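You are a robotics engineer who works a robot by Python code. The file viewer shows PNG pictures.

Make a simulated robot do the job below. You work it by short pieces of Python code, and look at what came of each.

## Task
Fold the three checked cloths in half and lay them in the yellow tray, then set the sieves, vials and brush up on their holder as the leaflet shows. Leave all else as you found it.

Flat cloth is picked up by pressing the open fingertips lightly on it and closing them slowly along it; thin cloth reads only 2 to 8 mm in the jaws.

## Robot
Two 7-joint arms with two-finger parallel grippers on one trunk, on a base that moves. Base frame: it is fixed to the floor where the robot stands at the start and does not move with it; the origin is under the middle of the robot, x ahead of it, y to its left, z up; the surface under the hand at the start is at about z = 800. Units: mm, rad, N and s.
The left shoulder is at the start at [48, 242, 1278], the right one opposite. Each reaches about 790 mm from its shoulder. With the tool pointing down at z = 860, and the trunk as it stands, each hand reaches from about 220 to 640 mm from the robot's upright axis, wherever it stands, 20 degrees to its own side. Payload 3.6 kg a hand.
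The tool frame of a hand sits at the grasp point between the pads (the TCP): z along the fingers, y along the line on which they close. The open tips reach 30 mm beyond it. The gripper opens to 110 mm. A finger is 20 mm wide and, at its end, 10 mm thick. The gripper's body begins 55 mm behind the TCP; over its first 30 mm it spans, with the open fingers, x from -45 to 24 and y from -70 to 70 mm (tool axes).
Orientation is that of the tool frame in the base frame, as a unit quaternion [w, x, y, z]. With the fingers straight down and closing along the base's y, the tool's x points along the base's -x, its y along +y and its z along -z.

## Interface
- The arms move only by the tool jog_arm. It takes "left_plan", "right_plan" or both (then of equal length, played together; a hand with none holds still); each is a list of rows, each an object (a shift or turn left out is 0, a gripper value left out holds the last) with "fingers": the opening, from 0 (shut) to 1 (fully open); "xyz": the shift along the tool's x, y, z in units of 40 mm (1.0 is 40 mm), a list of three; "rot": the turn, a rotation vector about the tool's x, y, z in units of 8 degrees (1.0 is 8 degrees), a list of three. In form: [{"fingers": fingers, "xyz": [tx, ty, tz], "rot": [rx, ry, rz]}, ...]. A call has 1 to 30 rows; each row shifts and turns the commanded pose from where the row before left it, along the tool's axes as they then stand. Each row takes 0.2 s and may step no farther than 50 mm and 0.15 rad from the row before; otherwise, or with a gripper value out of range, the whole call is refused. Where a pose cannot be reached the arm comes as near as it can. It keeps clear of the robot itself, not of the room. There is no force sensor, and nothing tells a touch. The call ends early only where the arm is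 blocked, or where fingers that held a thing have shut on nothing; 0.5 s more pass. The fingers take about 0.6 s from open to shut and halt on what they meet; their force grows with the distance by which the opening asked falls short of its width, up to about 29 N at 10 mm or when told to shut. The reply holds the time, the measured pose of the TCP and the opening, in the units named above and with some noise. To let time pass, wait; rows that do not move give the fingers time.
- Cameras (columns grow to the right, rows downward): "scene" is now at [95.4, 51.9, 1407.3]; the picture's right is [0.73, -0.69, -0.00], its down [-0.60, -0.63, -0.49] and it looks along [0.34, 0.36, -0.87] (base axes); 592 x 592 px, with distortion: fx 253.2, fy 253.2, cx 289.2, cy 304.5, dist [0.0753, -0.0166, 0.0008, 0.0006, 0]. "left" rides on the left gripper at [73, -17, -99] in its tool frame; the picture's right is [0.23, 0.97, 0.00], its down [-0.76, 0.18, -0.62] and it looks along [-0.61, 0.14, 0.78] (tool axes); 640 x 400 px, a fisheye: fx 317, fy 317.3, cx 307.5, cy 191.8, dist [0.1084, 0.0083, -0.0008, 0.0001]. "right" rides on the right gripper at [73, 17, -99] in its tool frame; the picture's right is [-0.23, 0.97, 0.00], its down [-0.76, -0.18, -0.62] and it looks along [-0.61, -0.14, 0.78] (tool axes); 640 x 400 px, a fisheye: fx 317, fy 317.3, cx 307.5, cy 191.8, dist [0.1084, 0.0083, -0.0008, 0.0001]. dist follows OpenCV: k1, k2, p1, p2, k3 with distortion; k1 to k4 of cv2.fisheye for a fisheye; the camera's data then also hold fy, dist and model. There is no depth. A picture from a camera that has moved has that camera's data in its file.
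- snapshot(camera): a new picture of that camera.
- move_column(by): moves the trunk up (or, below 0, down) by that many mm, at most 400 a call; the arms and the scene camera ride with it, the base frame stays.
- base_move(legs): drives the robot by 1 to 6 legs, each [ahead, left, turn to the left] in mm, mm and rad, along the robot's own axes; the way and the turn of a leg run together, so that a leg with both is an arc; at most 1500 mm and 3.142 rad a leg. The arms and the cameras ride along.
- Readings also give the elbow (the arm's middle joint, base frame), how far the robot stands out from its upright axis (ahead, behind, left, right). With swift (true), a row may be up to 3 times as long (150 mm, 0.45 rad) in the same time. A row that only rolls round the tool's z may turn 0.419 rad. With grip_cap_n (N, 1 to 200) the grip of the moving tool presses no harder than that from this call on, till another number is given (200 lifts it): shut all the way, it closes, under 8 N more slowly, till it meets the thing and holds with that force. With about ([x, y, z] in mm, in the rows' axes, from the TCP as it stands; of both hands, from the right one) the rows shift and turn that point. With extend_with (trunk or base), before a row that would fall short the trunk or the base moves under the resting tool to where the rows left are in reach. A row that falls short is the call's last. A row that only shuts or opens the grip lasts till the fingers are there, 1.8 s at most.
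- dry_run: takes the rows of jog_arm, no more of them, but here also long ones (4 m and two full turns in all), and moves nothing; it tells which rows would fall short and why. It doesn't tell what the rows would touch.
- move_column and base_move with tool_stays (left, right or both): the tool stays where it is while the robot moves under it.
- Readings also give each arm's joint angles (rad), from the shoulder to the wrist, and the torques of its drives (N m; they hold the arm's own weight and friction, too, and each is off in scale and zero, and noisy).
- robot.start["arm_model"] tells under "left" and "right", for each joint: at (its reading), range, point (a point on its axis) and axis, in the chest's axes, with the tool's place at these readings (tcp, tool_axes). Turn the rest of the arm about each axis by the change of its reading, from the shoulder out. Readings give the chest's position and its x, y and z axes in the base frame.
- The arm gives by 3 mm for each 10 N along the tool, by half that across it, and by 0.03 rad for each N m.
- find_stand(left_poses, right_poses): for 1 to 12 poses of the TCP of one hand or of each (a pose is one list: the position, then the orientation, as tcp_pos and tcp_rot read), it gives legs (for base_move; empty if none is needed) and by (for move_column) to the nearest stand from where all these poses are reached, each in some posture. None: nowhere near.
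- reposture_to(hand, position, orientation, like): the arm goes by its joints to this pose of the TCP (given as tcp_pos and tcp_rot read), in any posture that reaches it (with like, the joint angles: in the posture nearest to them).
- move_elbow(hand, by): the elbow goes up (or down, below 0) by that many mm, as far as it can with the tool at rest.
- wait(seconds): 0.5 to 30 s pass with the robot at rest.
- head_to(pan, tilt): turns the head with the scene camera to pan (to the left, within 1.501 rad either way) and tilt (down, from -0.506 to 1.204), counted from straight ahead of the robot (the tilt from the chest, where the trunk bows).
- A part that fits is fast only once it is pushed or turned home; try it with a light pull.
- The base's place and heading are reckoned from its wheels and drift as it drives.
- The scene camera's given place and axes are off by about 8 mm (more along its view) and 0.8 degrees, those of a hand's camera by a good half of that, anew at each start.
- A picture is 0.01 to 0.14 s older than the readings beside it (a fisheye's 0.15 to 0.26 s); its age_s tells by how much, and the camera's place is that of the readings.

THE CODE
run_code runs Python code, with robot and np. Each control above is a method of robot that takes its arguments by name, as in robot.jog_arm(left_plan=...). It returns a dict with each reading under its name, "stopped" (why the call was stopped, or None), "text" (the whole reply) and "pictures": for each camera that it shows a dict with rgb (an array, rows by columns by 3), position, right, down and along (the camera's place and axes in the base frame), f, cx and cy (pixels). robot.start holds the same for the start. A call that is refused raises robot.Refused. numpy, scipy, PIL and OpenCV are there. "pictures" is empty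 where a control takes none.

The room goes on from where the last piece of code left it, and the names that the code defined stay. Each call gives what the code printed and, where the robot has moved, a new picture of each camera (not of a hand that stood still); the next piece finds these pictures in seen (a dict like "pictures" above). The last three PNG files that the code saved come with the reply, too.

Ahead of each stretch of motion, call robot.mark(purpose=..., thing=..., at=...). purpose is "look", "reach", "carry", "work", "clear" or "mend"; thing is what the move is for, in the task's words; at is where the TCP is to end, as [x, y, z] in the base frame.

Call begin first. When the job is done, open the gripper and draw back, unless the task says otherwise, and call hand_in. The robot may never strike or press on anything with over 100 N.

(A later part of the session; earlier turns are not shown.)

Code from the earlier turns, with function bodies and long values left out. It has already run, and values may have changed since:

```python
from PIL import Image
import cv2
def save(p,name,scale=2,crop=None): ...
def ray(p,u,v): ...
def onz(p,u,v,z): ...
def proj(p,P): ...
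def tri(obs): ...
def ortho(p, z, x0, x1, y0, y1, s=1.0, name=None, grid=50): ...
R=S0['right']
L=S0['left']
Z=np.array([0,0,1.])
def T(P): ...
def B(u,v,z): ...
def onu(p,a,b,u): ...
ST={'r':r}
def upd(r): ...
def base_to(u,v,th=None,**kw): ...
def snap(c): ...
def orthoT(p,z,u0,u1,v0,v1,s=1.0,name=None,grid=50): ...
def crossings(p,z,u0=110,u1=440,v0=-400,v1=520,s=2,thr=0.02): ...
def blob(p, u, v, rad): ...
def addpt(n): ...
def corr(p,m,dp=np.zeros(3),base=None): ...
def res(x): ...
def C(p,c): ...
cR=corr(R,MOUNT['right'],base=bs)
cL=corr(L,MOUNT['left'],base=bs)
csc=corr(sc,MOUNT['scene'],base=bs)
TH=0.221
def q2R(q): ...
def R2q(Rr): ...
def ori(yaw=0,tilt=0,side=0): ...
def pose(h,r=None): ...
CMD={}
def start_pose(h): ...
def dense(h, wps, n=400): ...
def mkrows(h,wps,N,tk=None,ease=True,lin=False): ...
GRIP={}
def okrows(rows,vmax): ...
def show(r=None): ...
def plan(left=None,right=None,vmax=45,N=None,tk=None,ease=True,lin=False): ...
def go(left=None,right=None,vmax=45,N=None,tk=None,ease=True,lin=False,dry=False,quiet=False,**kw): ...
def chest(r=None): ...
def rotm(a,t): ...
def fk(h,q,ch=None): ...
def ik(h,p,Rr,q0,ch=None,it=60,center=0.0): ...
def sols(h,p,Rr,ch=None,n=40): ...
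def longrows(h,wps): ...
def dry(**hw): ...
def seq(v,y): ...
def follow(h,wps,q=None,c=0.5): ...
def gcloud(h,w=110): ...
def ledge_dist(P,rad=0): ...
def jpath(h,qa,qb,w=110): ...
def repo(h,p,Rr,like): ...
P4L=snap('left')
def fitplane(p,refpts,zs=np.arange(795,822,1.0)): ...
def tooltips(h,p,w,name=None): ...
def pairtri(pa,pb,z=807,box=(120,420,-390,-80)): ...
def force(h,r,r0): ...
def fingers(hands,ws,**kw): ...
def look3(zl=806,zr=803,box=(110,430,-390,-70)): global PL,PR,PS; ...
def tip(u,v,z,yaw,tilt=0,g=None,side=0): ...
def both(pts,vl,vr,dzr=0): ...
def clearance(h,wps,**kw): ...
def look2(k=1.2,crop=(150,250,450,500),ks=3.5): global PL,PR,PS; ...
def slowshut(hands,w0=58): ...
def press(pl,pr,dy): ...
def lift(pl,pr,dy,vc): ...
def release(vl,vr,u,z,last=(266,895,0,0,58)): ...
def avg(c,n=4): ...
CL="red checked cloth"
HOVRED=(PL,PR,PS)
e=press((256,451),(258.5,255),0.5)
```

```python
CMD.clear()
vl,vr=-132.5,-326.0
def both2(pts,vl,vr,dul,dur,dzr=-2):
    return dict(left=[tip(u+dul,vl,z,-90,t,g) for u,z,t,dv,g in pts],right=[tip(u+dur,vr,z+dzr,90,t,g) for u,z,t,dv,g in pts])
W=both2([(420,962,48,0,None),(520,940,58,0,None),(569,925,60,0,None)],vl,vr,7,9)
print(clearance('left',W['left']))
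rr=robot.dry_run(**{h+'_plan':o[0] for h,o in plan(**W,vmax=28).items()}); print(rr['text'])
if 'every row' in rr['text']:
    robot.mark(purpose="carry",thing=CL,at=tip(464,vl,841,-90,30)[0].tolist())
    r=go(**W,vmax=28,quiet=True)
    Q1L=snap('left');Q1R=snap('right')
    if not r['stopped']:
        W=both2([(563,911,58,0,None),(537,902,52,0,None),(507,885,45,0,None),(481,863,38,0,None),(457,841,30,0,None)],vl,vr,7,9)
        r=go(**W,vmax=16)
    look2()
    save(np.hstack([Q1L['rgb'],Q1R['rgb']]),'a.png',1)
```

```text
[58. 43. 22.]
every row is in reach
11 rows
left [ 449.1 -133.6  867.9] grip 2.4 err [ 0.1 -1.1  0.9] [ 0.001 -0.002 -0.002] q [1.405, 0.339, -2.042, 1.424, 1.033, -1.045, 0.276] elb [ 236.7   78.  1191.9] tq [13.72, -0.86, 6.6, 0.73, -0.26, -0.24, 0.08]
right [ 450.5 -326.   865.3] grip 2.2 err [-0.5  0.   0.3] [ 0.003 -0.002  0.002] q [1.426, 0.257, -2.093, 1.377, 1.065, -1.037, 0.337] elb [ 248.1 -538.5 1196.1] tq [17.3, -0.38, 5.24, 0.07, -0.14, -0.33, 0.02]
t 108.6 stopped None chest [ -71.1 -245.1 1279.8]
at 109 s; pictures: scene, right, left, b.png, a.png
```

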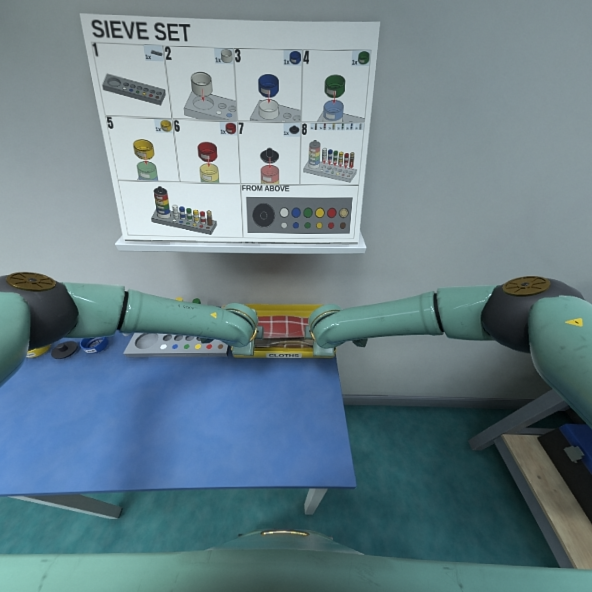

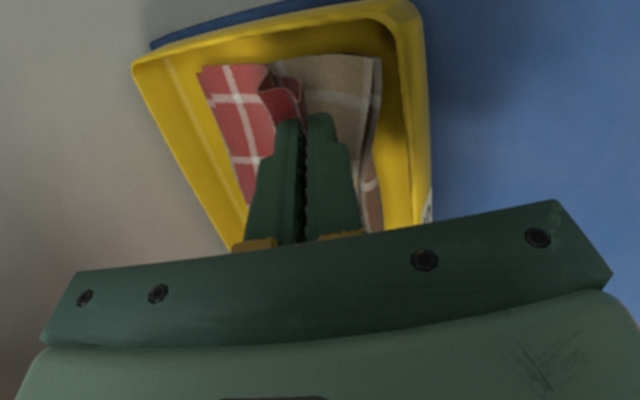

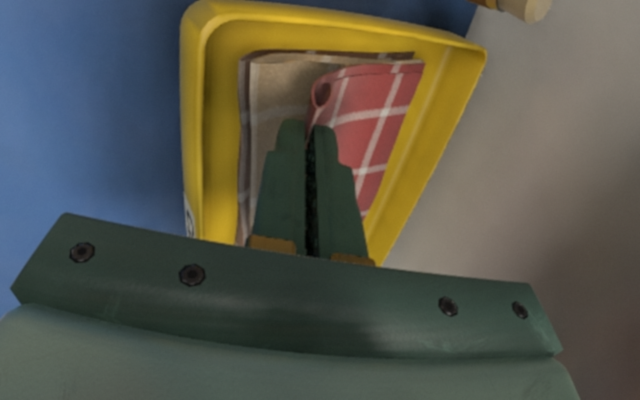

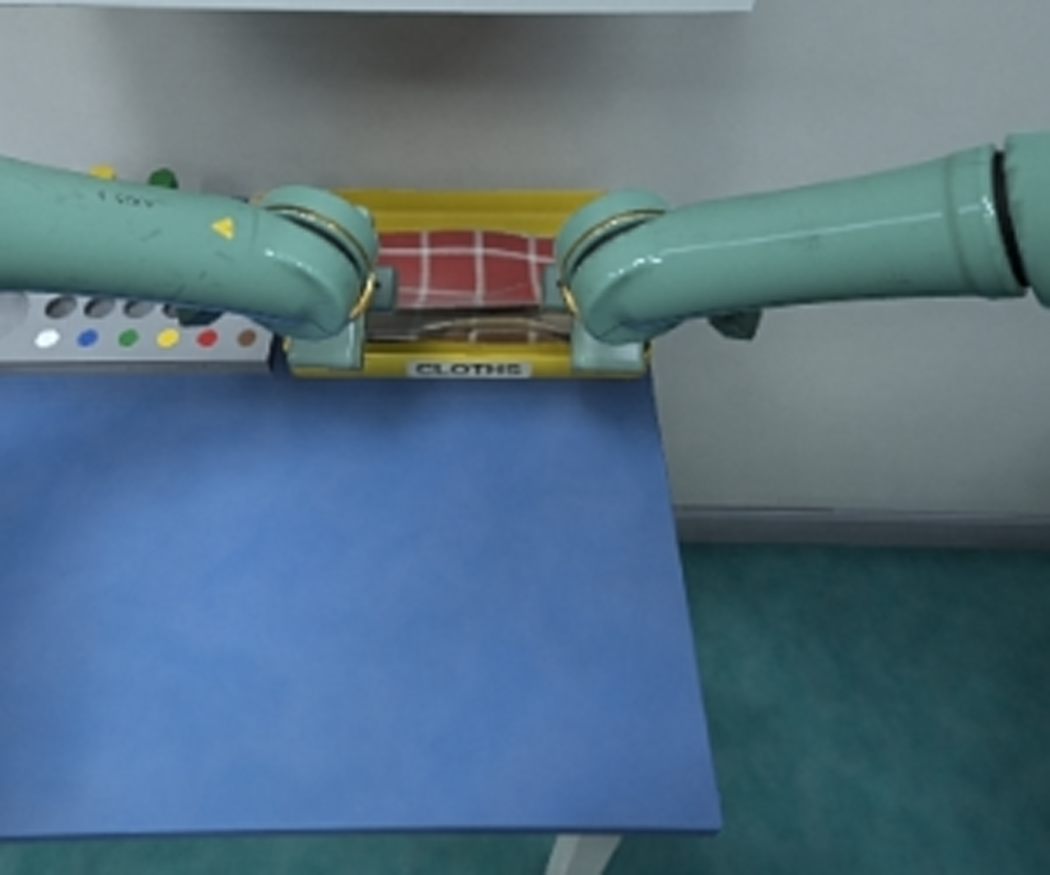

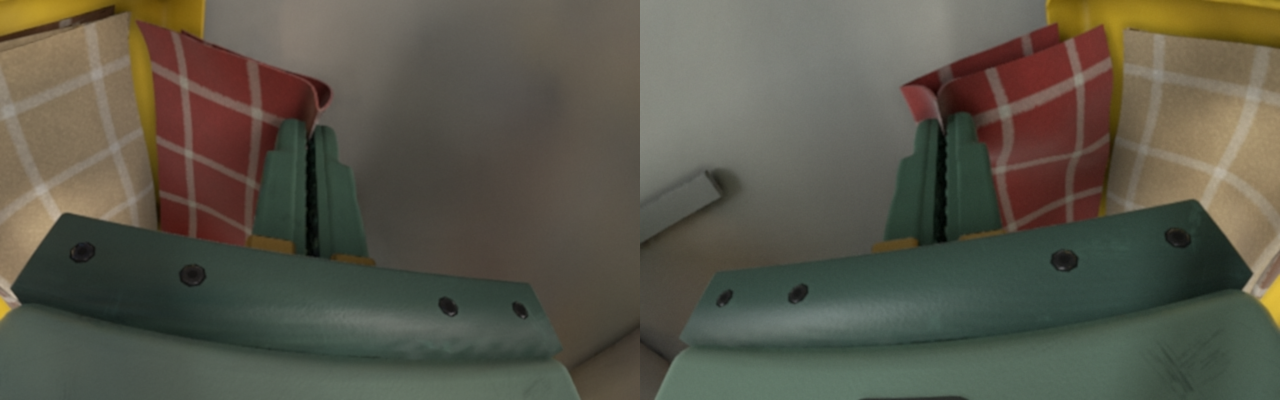

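```python
Wl=[tip(450,vl,861,-90,28,18),tip(412,vl,898,-90,20,30),tip(335,-80,925,-50,15,60),tip(310,-20,925,0,15,76)]
Wr=[tip(452,vr,859,90,28,18),tip(414,vr,896,90,20,30),tip(335,vr,925,50,25,40),tip(320,-310,930,0,38,40)]
rr=robot.dry_run(**{h+'_plan':o[0] for h,o in plan(left=Wl,right=Wr,vmax=35,tk=[.12,.27,.62,1]).items()}); print(rr['text'])
print(clearance('left',Wl),clearance('right',Wr))
if 'every row' in rr['text']:
    robot.mark(purpose="clear",thing=CL,at=Wl[-1][0].tolist())
    r=fingers(['left','right'],[16])
    r=go(left=Wl,right=Wr,vmax=35,tk=[.12,.27,.62,1])
    look2()
    orthoT(C(PS,'scene'),818,380,630,-420,-50,3,'a.png');
```

```text
every row is in reach
[ 75.  13. 134.] [ 78.  14. 132.]
left [ 449.7 -133.5  868.2] grip 16.3 err [ 0.7 -1.   1.2] [ 0.001 -0.002 -0.002] q [1.405, 0.339, -2.042, 1.424, 1.035, -1.045, 0.274] elb [ 236.9   78.  1193. ] tq [13.59, -1.84, 6.69, 0.53, -0.28, -0.19, 0.09]
right [ 451.4 -326.2  865. ] grip 16.3 err [ 0.4 -0.2  0. ] [ 0.004 -0.002 -0.   ] q [1.424, 0.255, -2.093, 1.374, 1.065, -1.035, 0.333] elb [ 248.1 -538.5 1196.1] tq [17.37, -1.57, 5.5, 0.43, -0.19, -0.32, 0.04]
t 109.1 stopped None chest [ -70.9 -245.2 1279.8]
19 rows
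left [303.6 -21.  954.6] grip 74.4 err [ 1.4 -1.   0.6] [ 0.004 -0.001 -0.004] q [1.578, 0.904, -1.995, 2.15, 1.36, -1.356, 1.794] elb [ 157.4  227.  1250.8] tq [9.99, -1.54, 6.79, 2.03, -0.2, -0.14, 0.06]
right [ 301.9 -310.2  953.7] grip 40.3 err [ 0.4 -0.2  0.1] [ 0.002  0.004 -0.004] q [1.398, 0.398, -1.962, 2.136, 1.058, -1.854, 2.55] elb [ 237.4 -580.1 1193.1] tq [13.67, -1.11, 5.48, 2.72, -0.46, -0.46, 0.0]
t 113.4 stopped None chest [ -70.7 -245.2 1279.4]
at 113 s; pictures: scene, right, left, b.png, a.png
```

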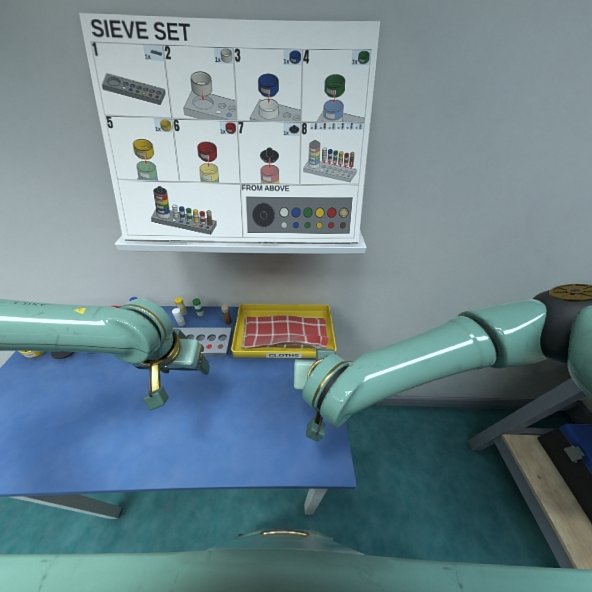

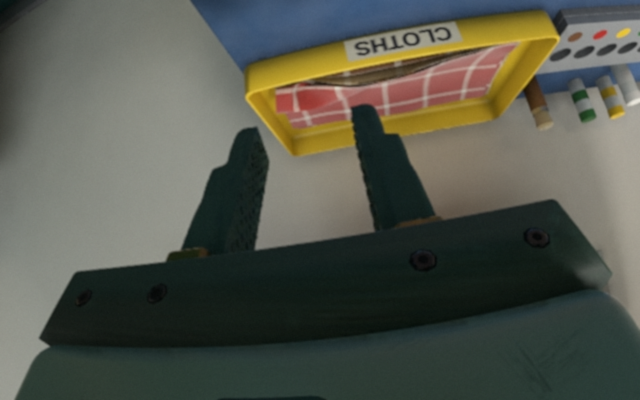

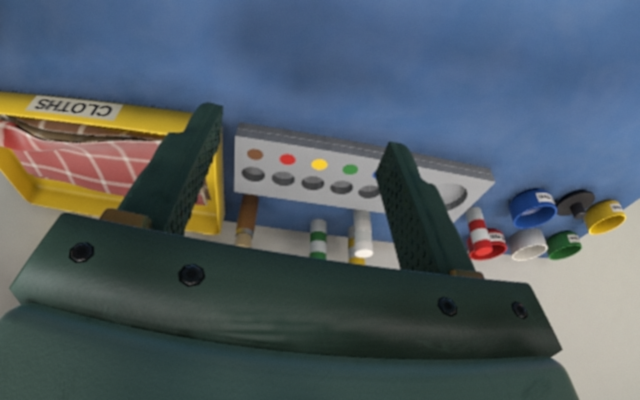

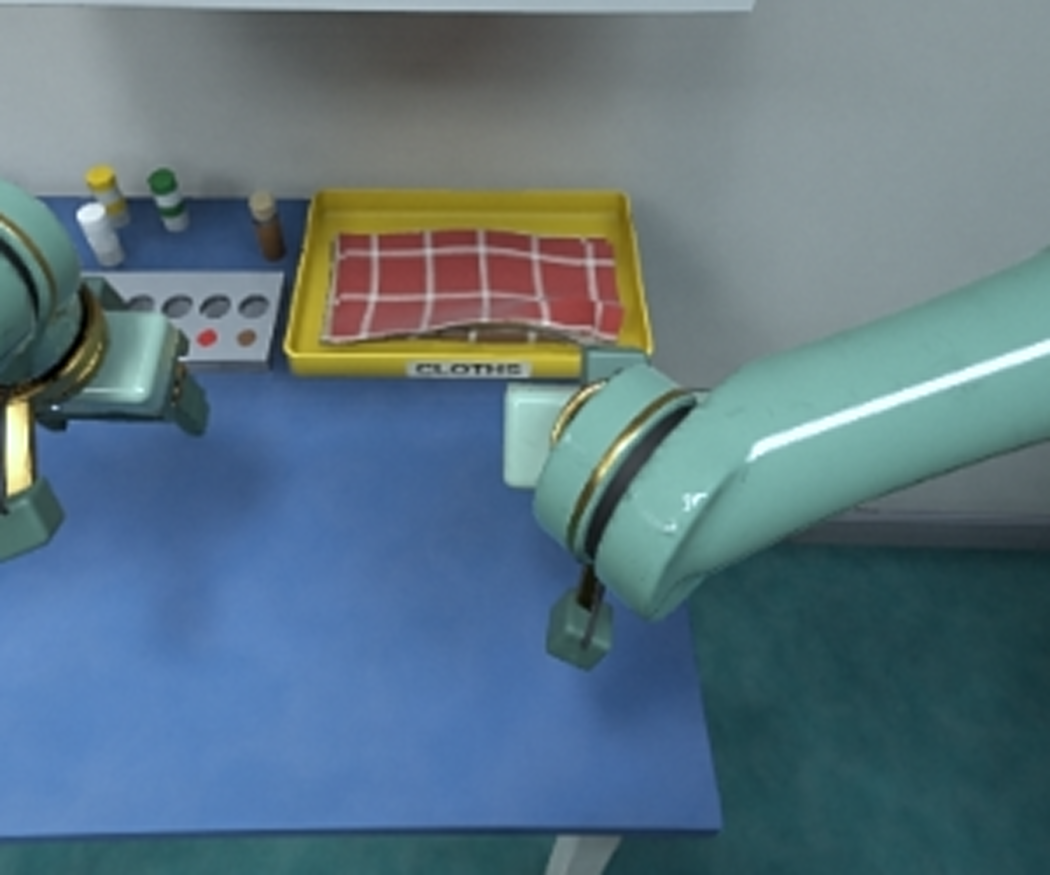

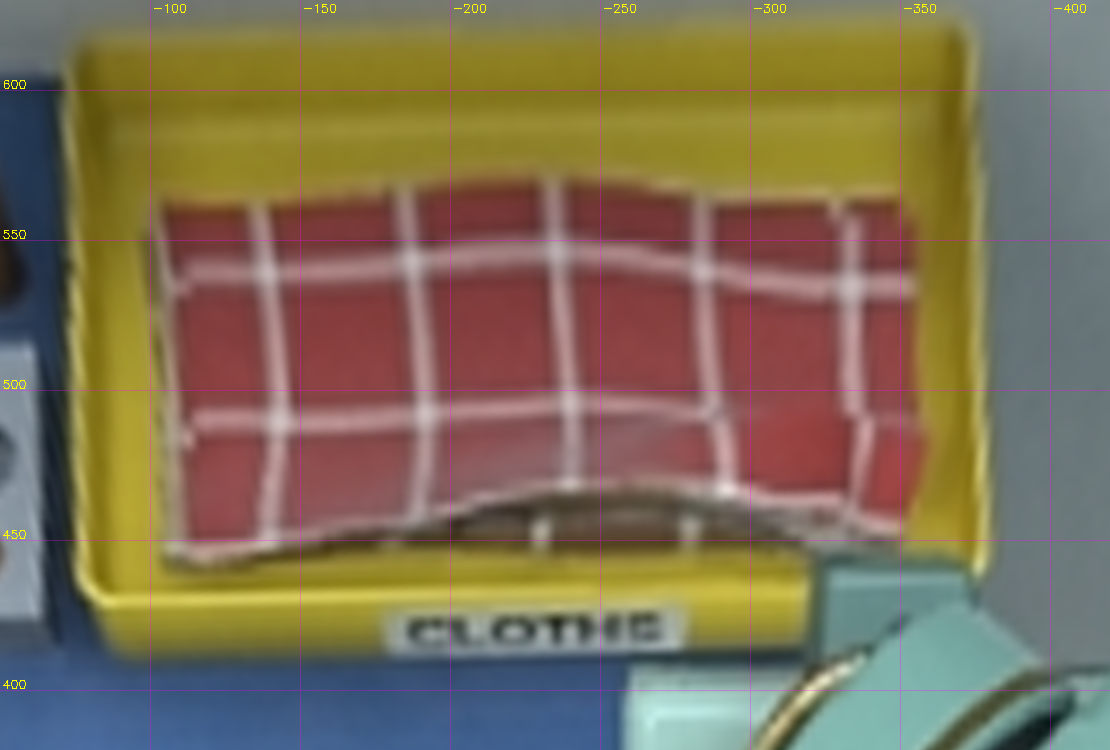

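```python
AL=C(avg('left'),'left');AR=C(avg('right'),'right');AS=C(avg('scene'),'scene')
save(AR['rgb'][10:170,235:560][::-1,::-1],'a.png',4)
save(AL['rgb'][85:230,0:230][::-1,::-1],'b.png',4)
rows=[]
for z in (818,828,838):
    rows.append(np.hstack([orthoT(p,z,420,580,-380,-240,2.2,None,20) for p in (AL,AS,AR)]))
Image.fromarray(np.vstack(rows)).save('c.png')
```

```text
at 113 s; pictures: a.png, b.png, c.png
```

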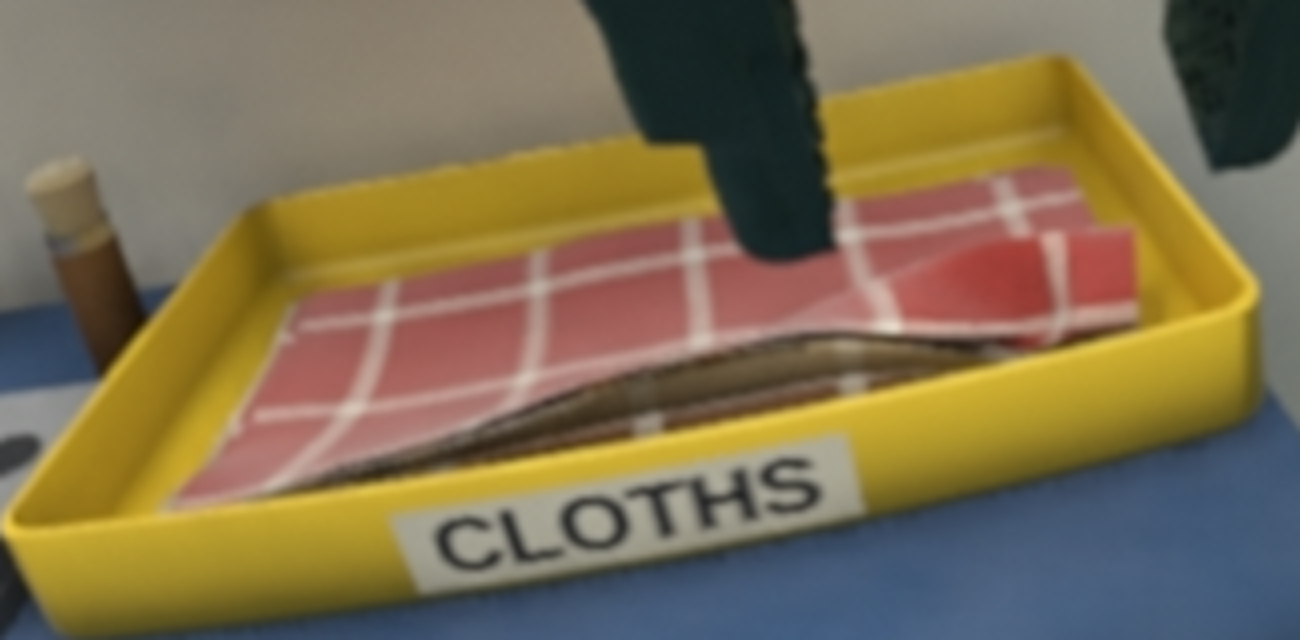

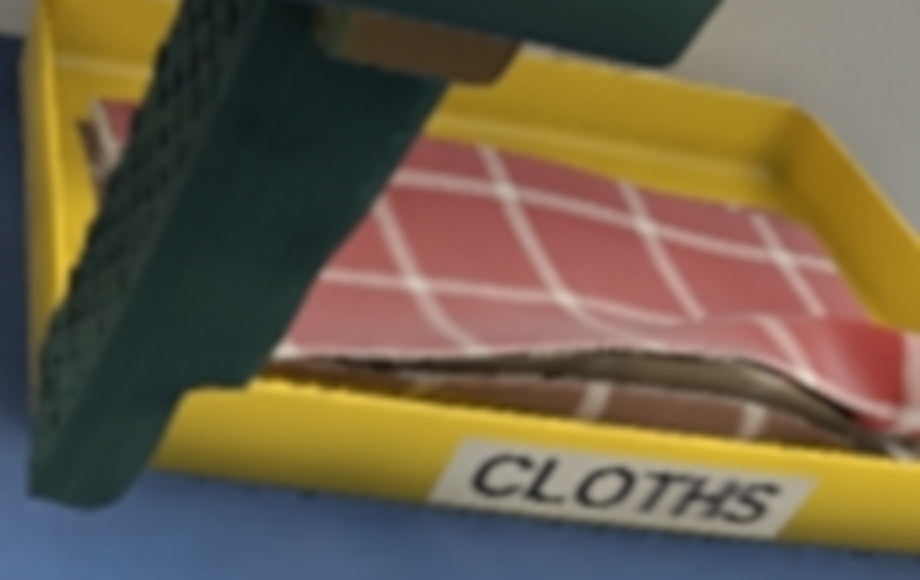

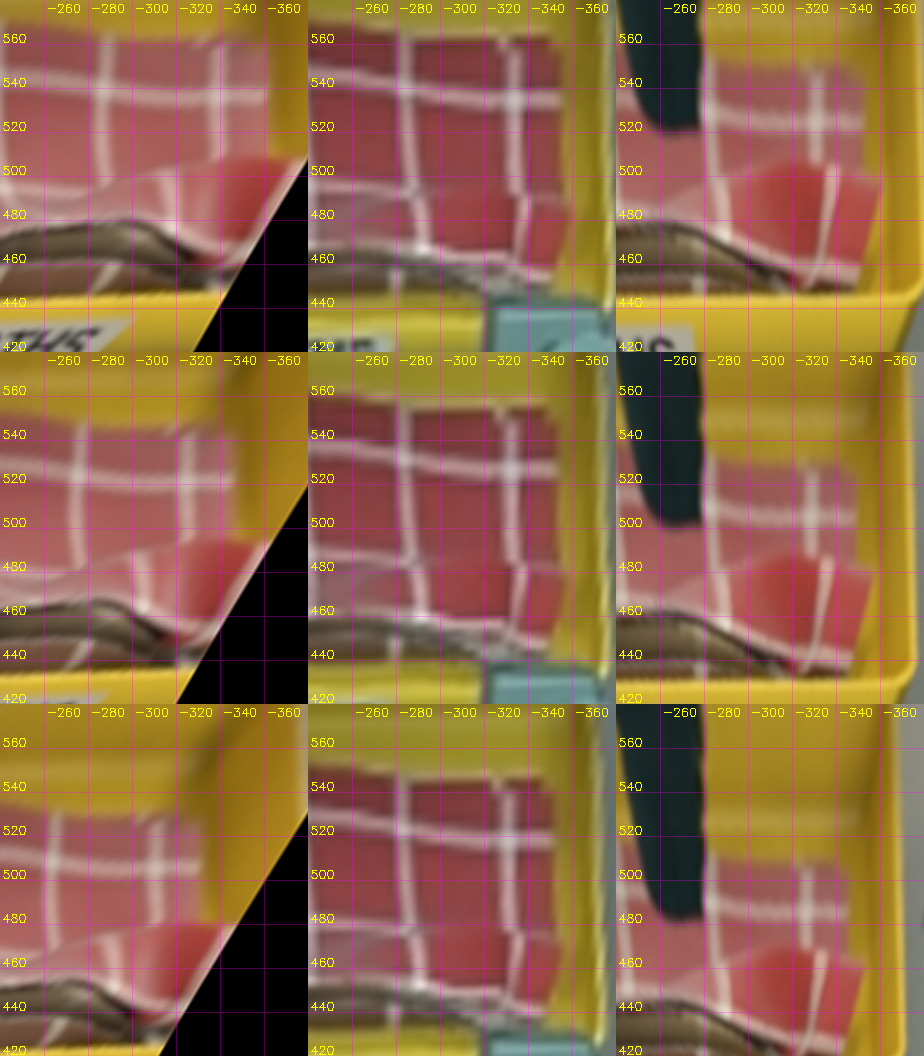

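```python
robot.mark(purpose="work",thing=CL,at=tip(476,-330,817,0,20)[0].tolist())
W=[tip(430,-326,885,0,28,14),tip(476,-330,846,0,20,14),tip(476,-330,817,0,20,14)]
print(clearance('right',W))
r0=ST['r']
r=go(right=W,N=11,tk=[.42,.7,1])
PRp=snap('right')
W=[tip(474,-330,850,0,22,14),tip(420,-322,895,0,30,26),tip(330,-310,925,0,38,40)]
robot.mark(purpose="clear",thing=CL,at=W[-1][0].tolist())
r=go(right=W,vmax=35)
AL=C(avg('left'),'left');AR=C(avg('right'),'right');AS=C(avg('scene'),'scene')
save(AR['rgb'][10:170,235:560][::-1,::-1],'a.png',4)
save(PRp['rgb'][::-1,::-1],'b.png',1.5)
orthoT(AS,818,380,630,-420,-50,3,'c.png');
```

```text
[116.  19. 116.]
11 rows
left [302.6 -20.8 955. ] grip 74.4 err [ 0.4 -0.8  1. ] [ 0.004 -0.001 -0.006] q [1.578, 0.904, -1.995, 2.15, 1.36, -1.356, 1.794] elb [ 157.8  227.  1252. ] tq [9.82, -1.56, 6.99, 2.15, -0.18, -0.02, 0.06]
right [ 465.4 -330.1  846.1] grip 13.7 err [-0.4 -0.1  0.9] [ 0.001 -0.001 -0.005] q [1.297, 0.225, -1.878, 1.121, 1.326, -1.082, 1.496] elb [ 239.  -527.3 1163.9] tq [17.47, -1.03, 5.06, 1.08, -0.06, -0.12, 0.08]
t 116.0 stopped None chest [ -71.2 -245.  1280.1]
9 rows
left [302.7 -20.9 955. ] grip 74.4 err [ 0.5 -0.9  1. ] [ 0.004 -0.001 -0.006] q [1.578, 0.906, -1.995, 2.152, 1.36, -1.358, 1.794] elb [ 157.6  227.1 1251.1] tq [9.95, -1.44, 7.03, 2.04, -0.18, -0.07, 0.11]
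right [ 311.7 -309.7  949.1] grip 40.6 err [0.2 0.3 0.5] [ 0.    -0.001 -0.001] q [1.403, 0.394, -1.972, 2.098, 1.031, -1.801, 2.513] elb [ 237.7 -579.4 1195. ] tq [13.07, -1.14, 5.65, 2.16, -0.39, -0.42, 0.02]
t 118.3 stopped None chest [ -70.9 -244.9 1279.7]
at 118 s; pictures: scene, right, a.png, b.png, c.png
```

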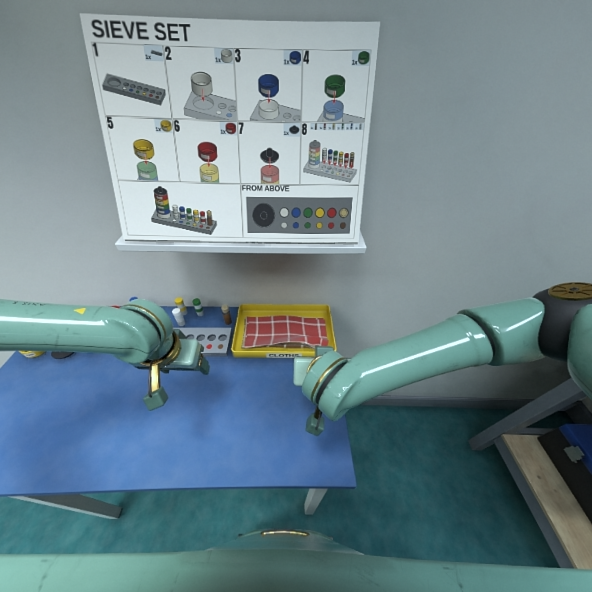

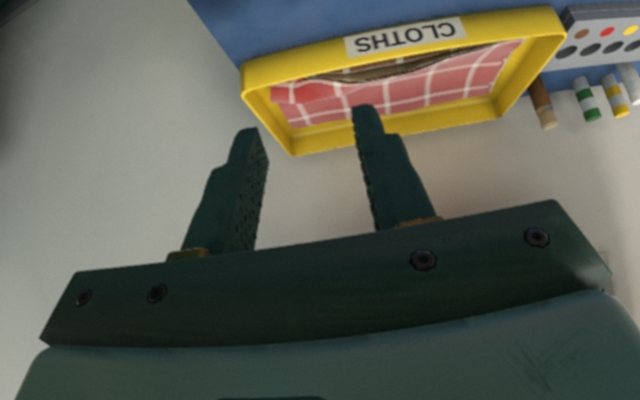

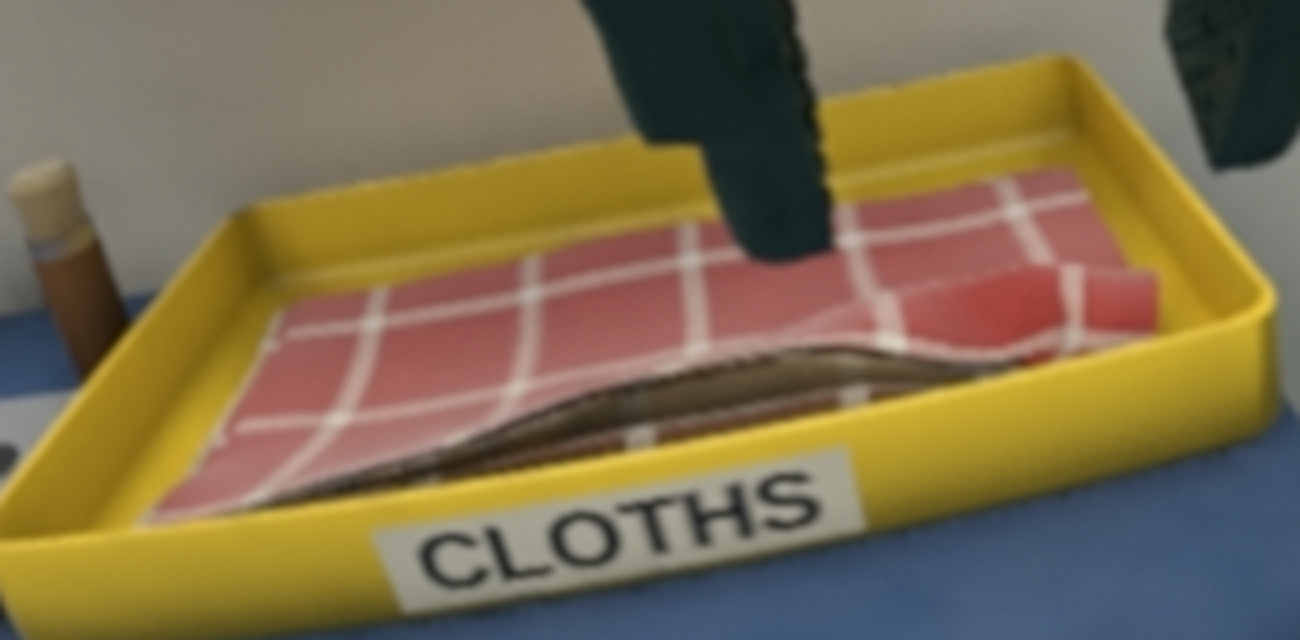

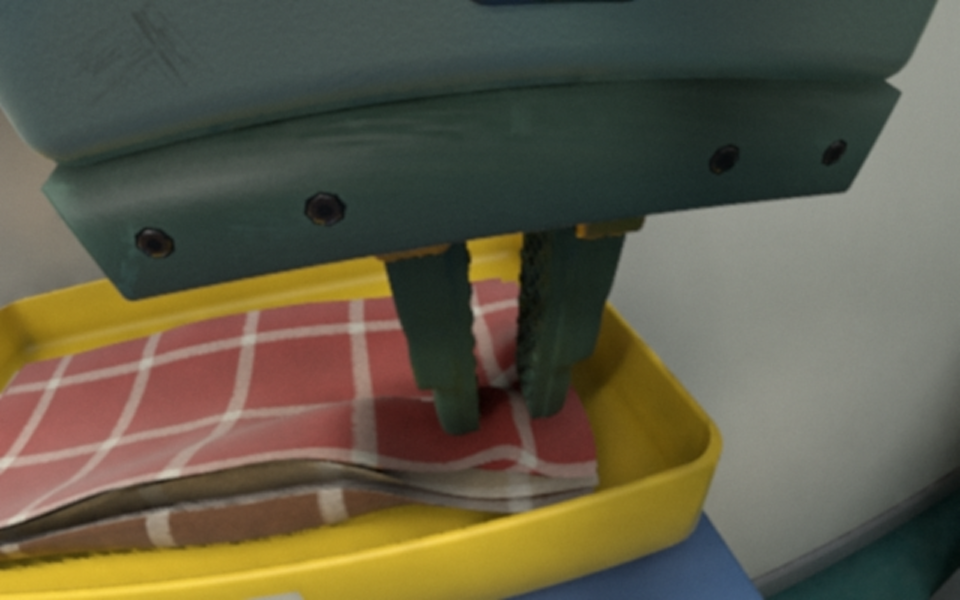

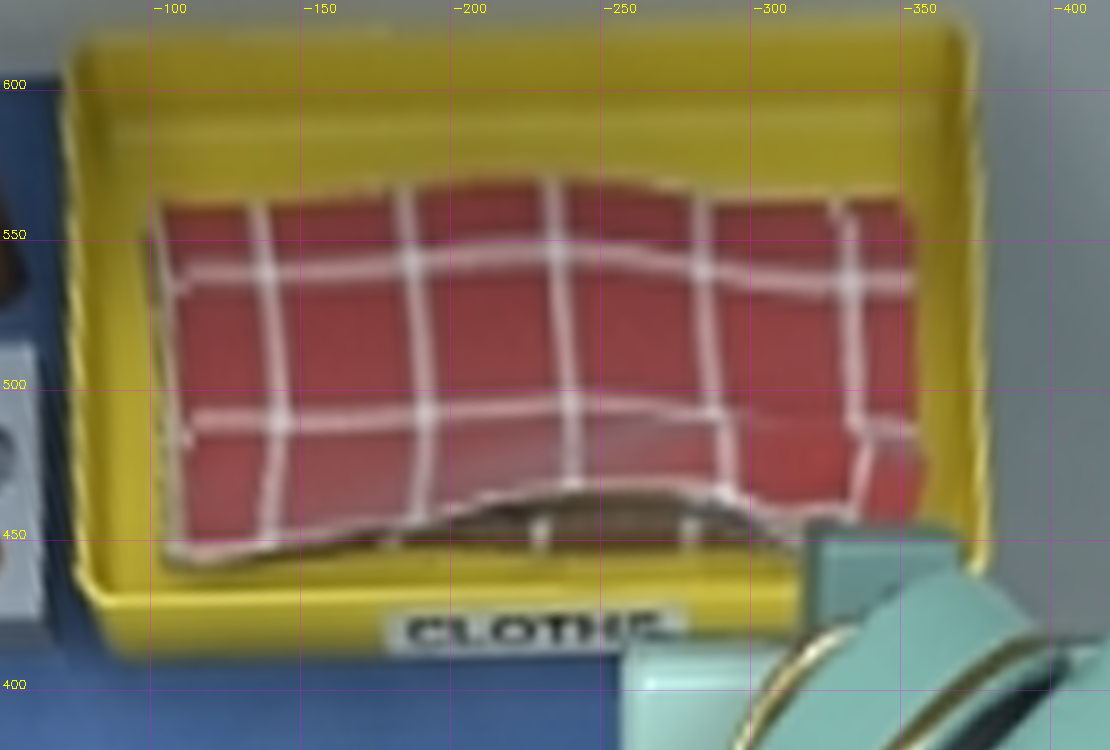

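```python
a=orthoT(cL,840,390,620,190,520,3,None,20); Image.fromarray(a).save('a.png')
save(HOVRED[0]['rgb'][60:300,420:640],'b.png',4.5)
save(np.ascontiguousarray(P4L['rgb'][0:140,500:640]),'c.png',4)
for n,ob in {'red vial top':[(cR,545.5,62.5),(csc,309.7,260)],'blue vial top':[(cR,542.5,115.5),(csc,327.5,242),(cL,172.5,196.5)],'green top':[(cR,428,155),(csc,388,274.5),(cL,49,190)],'white top':[(csc,364.5,275.7),(cL,61.5,168)],'brush top':[(cR,361.5,162),(csc,420.5,300)]}.items():
    X,e=tri(ob); print(n,T(X),e)
print('yellow',T(onz(csc,370.3,263.7,868)))
```

```text
red vial top [490.9 229.5 872. ] [0.9, 0.9]
blue vial top [579.3 226.  864.9] [0.3, 0.4, 0.1]
green top [573.9  37.2 864.1] [1.6, 1.0, 1.2]
white top [532.9  84.2 867.6] [0.5, 0.5]
brush top [528.9 -57.3 887.5] [0.8, 0.8]
yellow [576.3  89.8 868. ]
at 118 s; pictures: a.png, b.png, c.png
```

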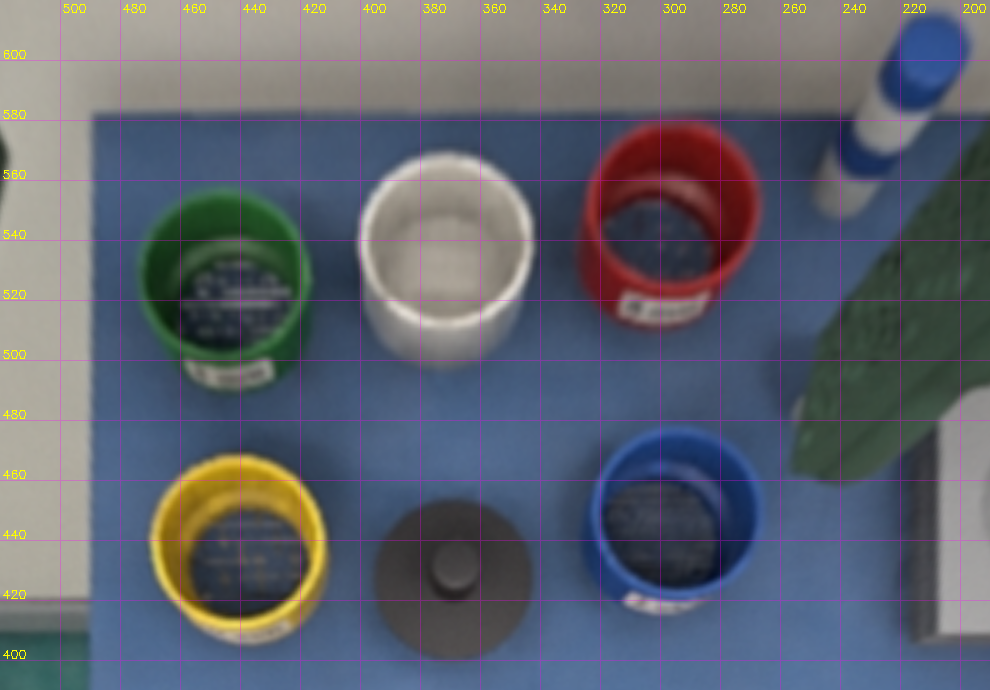

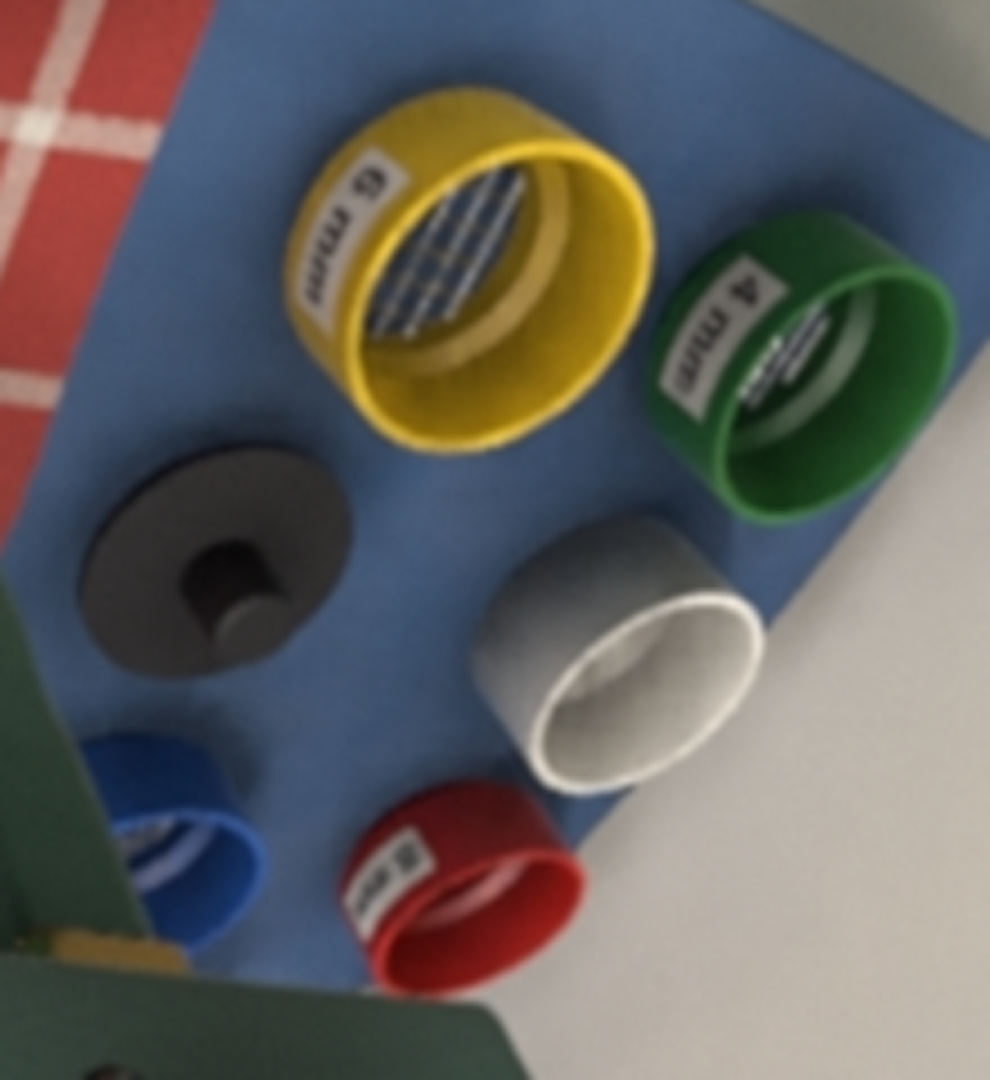

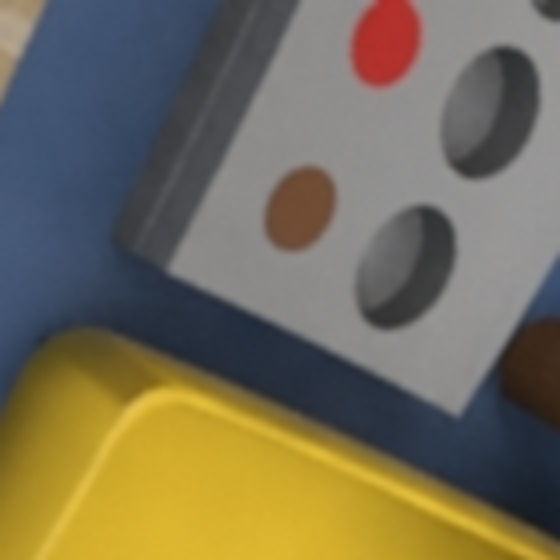

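```python
robot.mark(purpose="reach",thing="white pan of the sieve set",at=B(367,450,955).tolist())
r=base_to(-35,225,th=TH+0.008); CMD.clear(); show()
AL=C(avg('left'),'left');AR=C(avg('right'),'right');AS=C(avg('scene'),'scene')
orthoT(AS,826,380,640,-100,520,2,'a.png',20)
orthoT(AL,838,380,640,150,520,3,'b.png',20)
orthoT(AR,824,380,640,-100,350,2.6,'c.png',20);
```

```text
leg [6.80750e+01 4.68165e+02 3.00000e-03] None [-85.7, 202.0, 0.237]
left [363.5 446.6 955.4] grip 74.4  q [1.578, 0.904, -1.993, 2.152, 1.361, -1.36, 1.803] elb [ 216.4  694.5 1251. ] tq [10.05, -1.56, 6.76, 2.03, -0.13, -0.19, 0.19]
right [375.5 157.8 948.7] grip 40.6  q [1.403, 0.394, -1.972, 2.096, 1.031, -1.799, 2.51] elb [ 303.9 -111.3 1195. ] tq [13.57, -1.01, 5.78, 2.8, -0.49, -0.45, 0.02]
t 121.4 stopped None chest [  -7.7  219.4 1279.4]
at 121 s; pictures: scene, right, left, a.png, b.png, c.png
```

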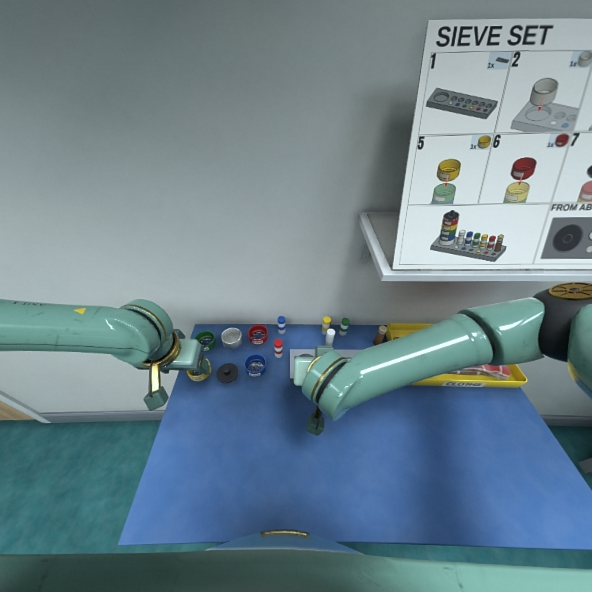

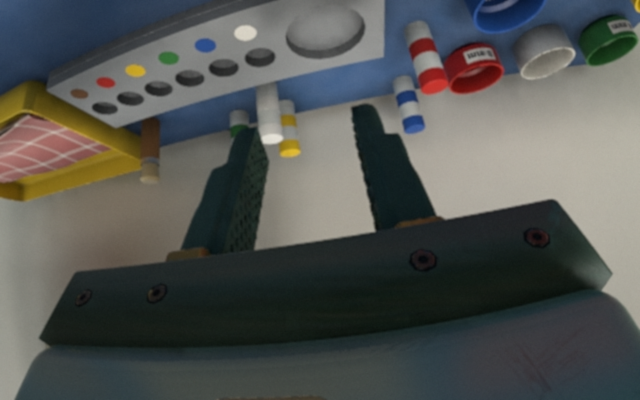

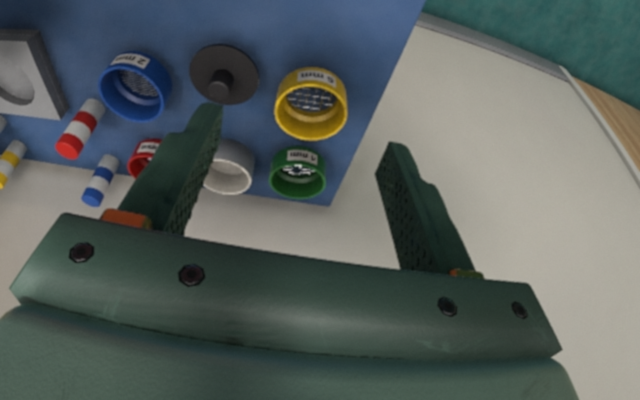

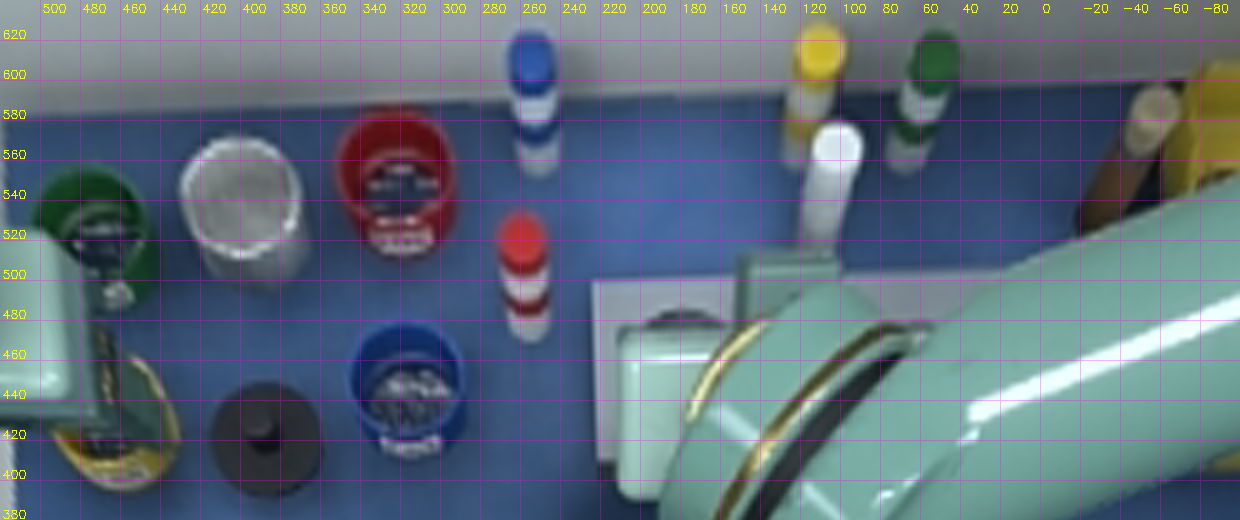

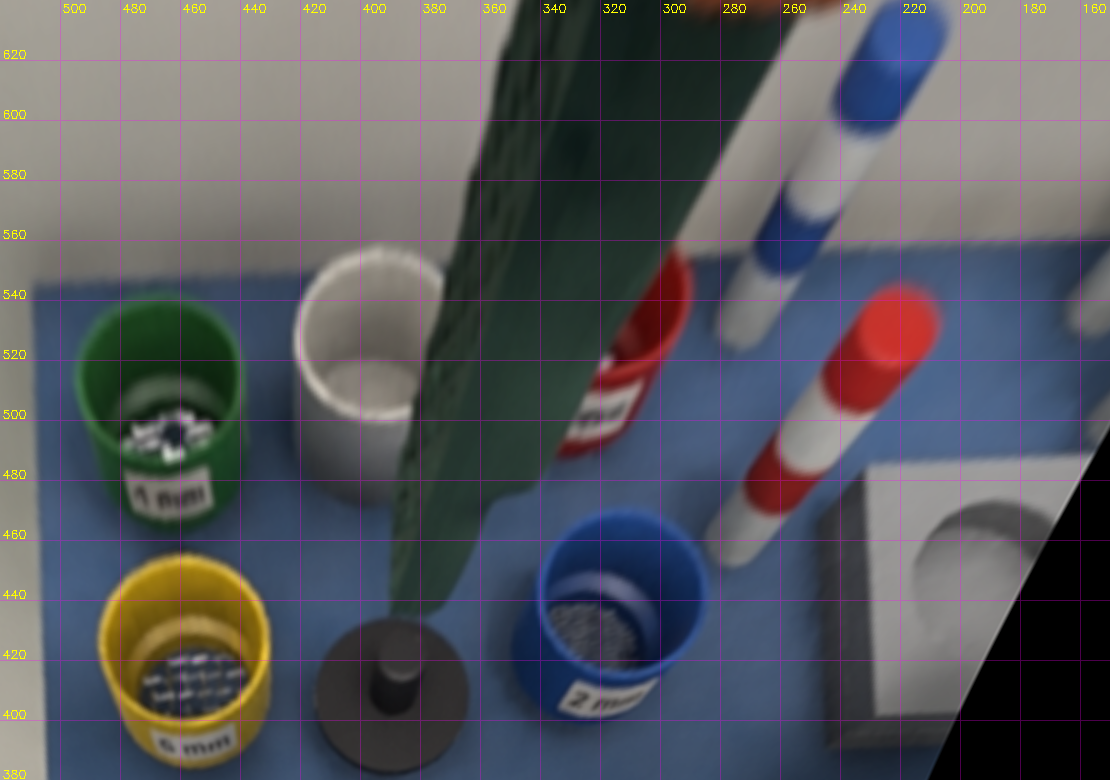

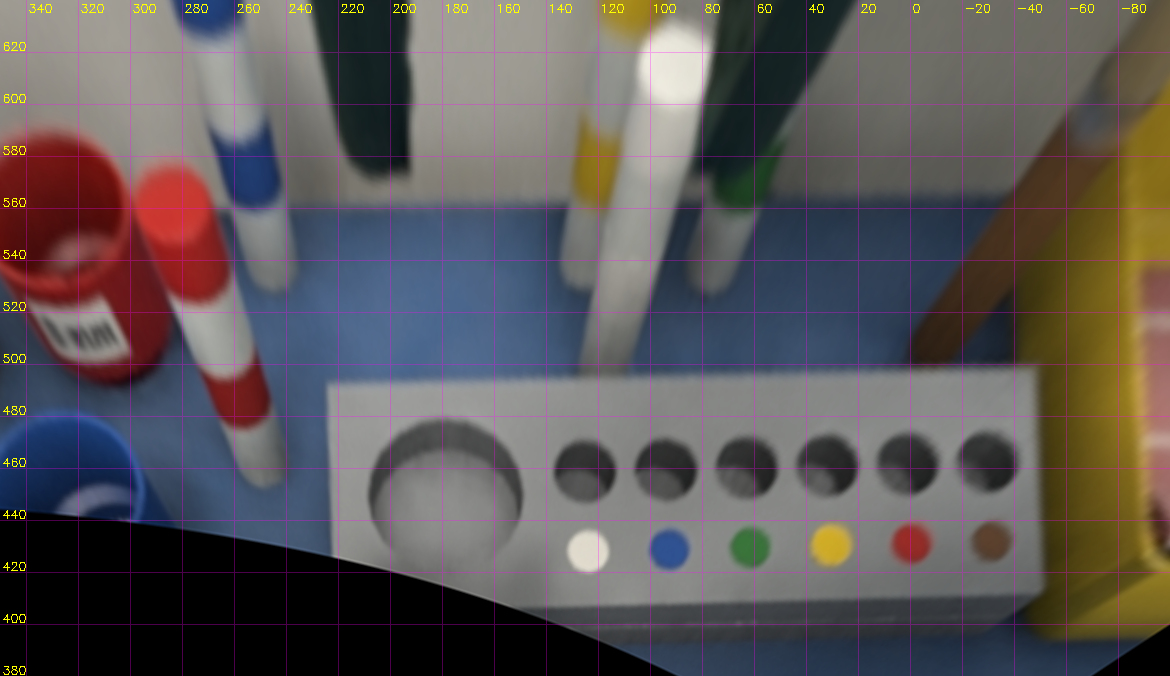

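```python
def crop(p,u,v,r=32,k=6,gain=1.8):
    w=p['rgb'][v-r:v+r,u-r:u+r].astype(float); w=np.clip(255*(w/255)**0.6*1.15,0,255).astype(np.uint8)
    w=cv2.resize(w,None,fx=k,fy=k,interpolation=cv2.INTER_CUBIC)
    for a in range((u-r+9)//10*10,u+r,10):
        c=int((a-(u-r)+.5)*k); cv2.line(w,(c,0),(c,8),(255,255,0),1); cv2.putText(w,str(a),(c-12,20),0,.35,(255,255,0),1)
    for a in range((v-r+9)//10*10,v+r,10):
        c=int((a-(v-r)+.5)*k); cv2.line(w,(0,c),(8,c),(255,255,0),1); cv2.putText(w,str(a),(10,c+4),0,.35,(255,255,0),1)
    return w
Image.fromarray(np.vstack([np.hstack([crop(L,170,120),crop(L,425,172),crop(AL,392,165)]),np.hstack([crop(AL,210,125),crop(HOVRED[0],230,128),crop(HOVRED[0],378,160)])])).save('a.png')
Image.fromarray(np.vstack([np.hstack([crop(R,185,165),crop(R,442,115),crop(AR,252,150)]),np.hstack([crop(AR,365,126),crop(HOVRED[1],235,152),crop(HOVRED[1],385,122)])])).save('b.png')
```

```text
at 121 s; pictures: a.png, b.png
```

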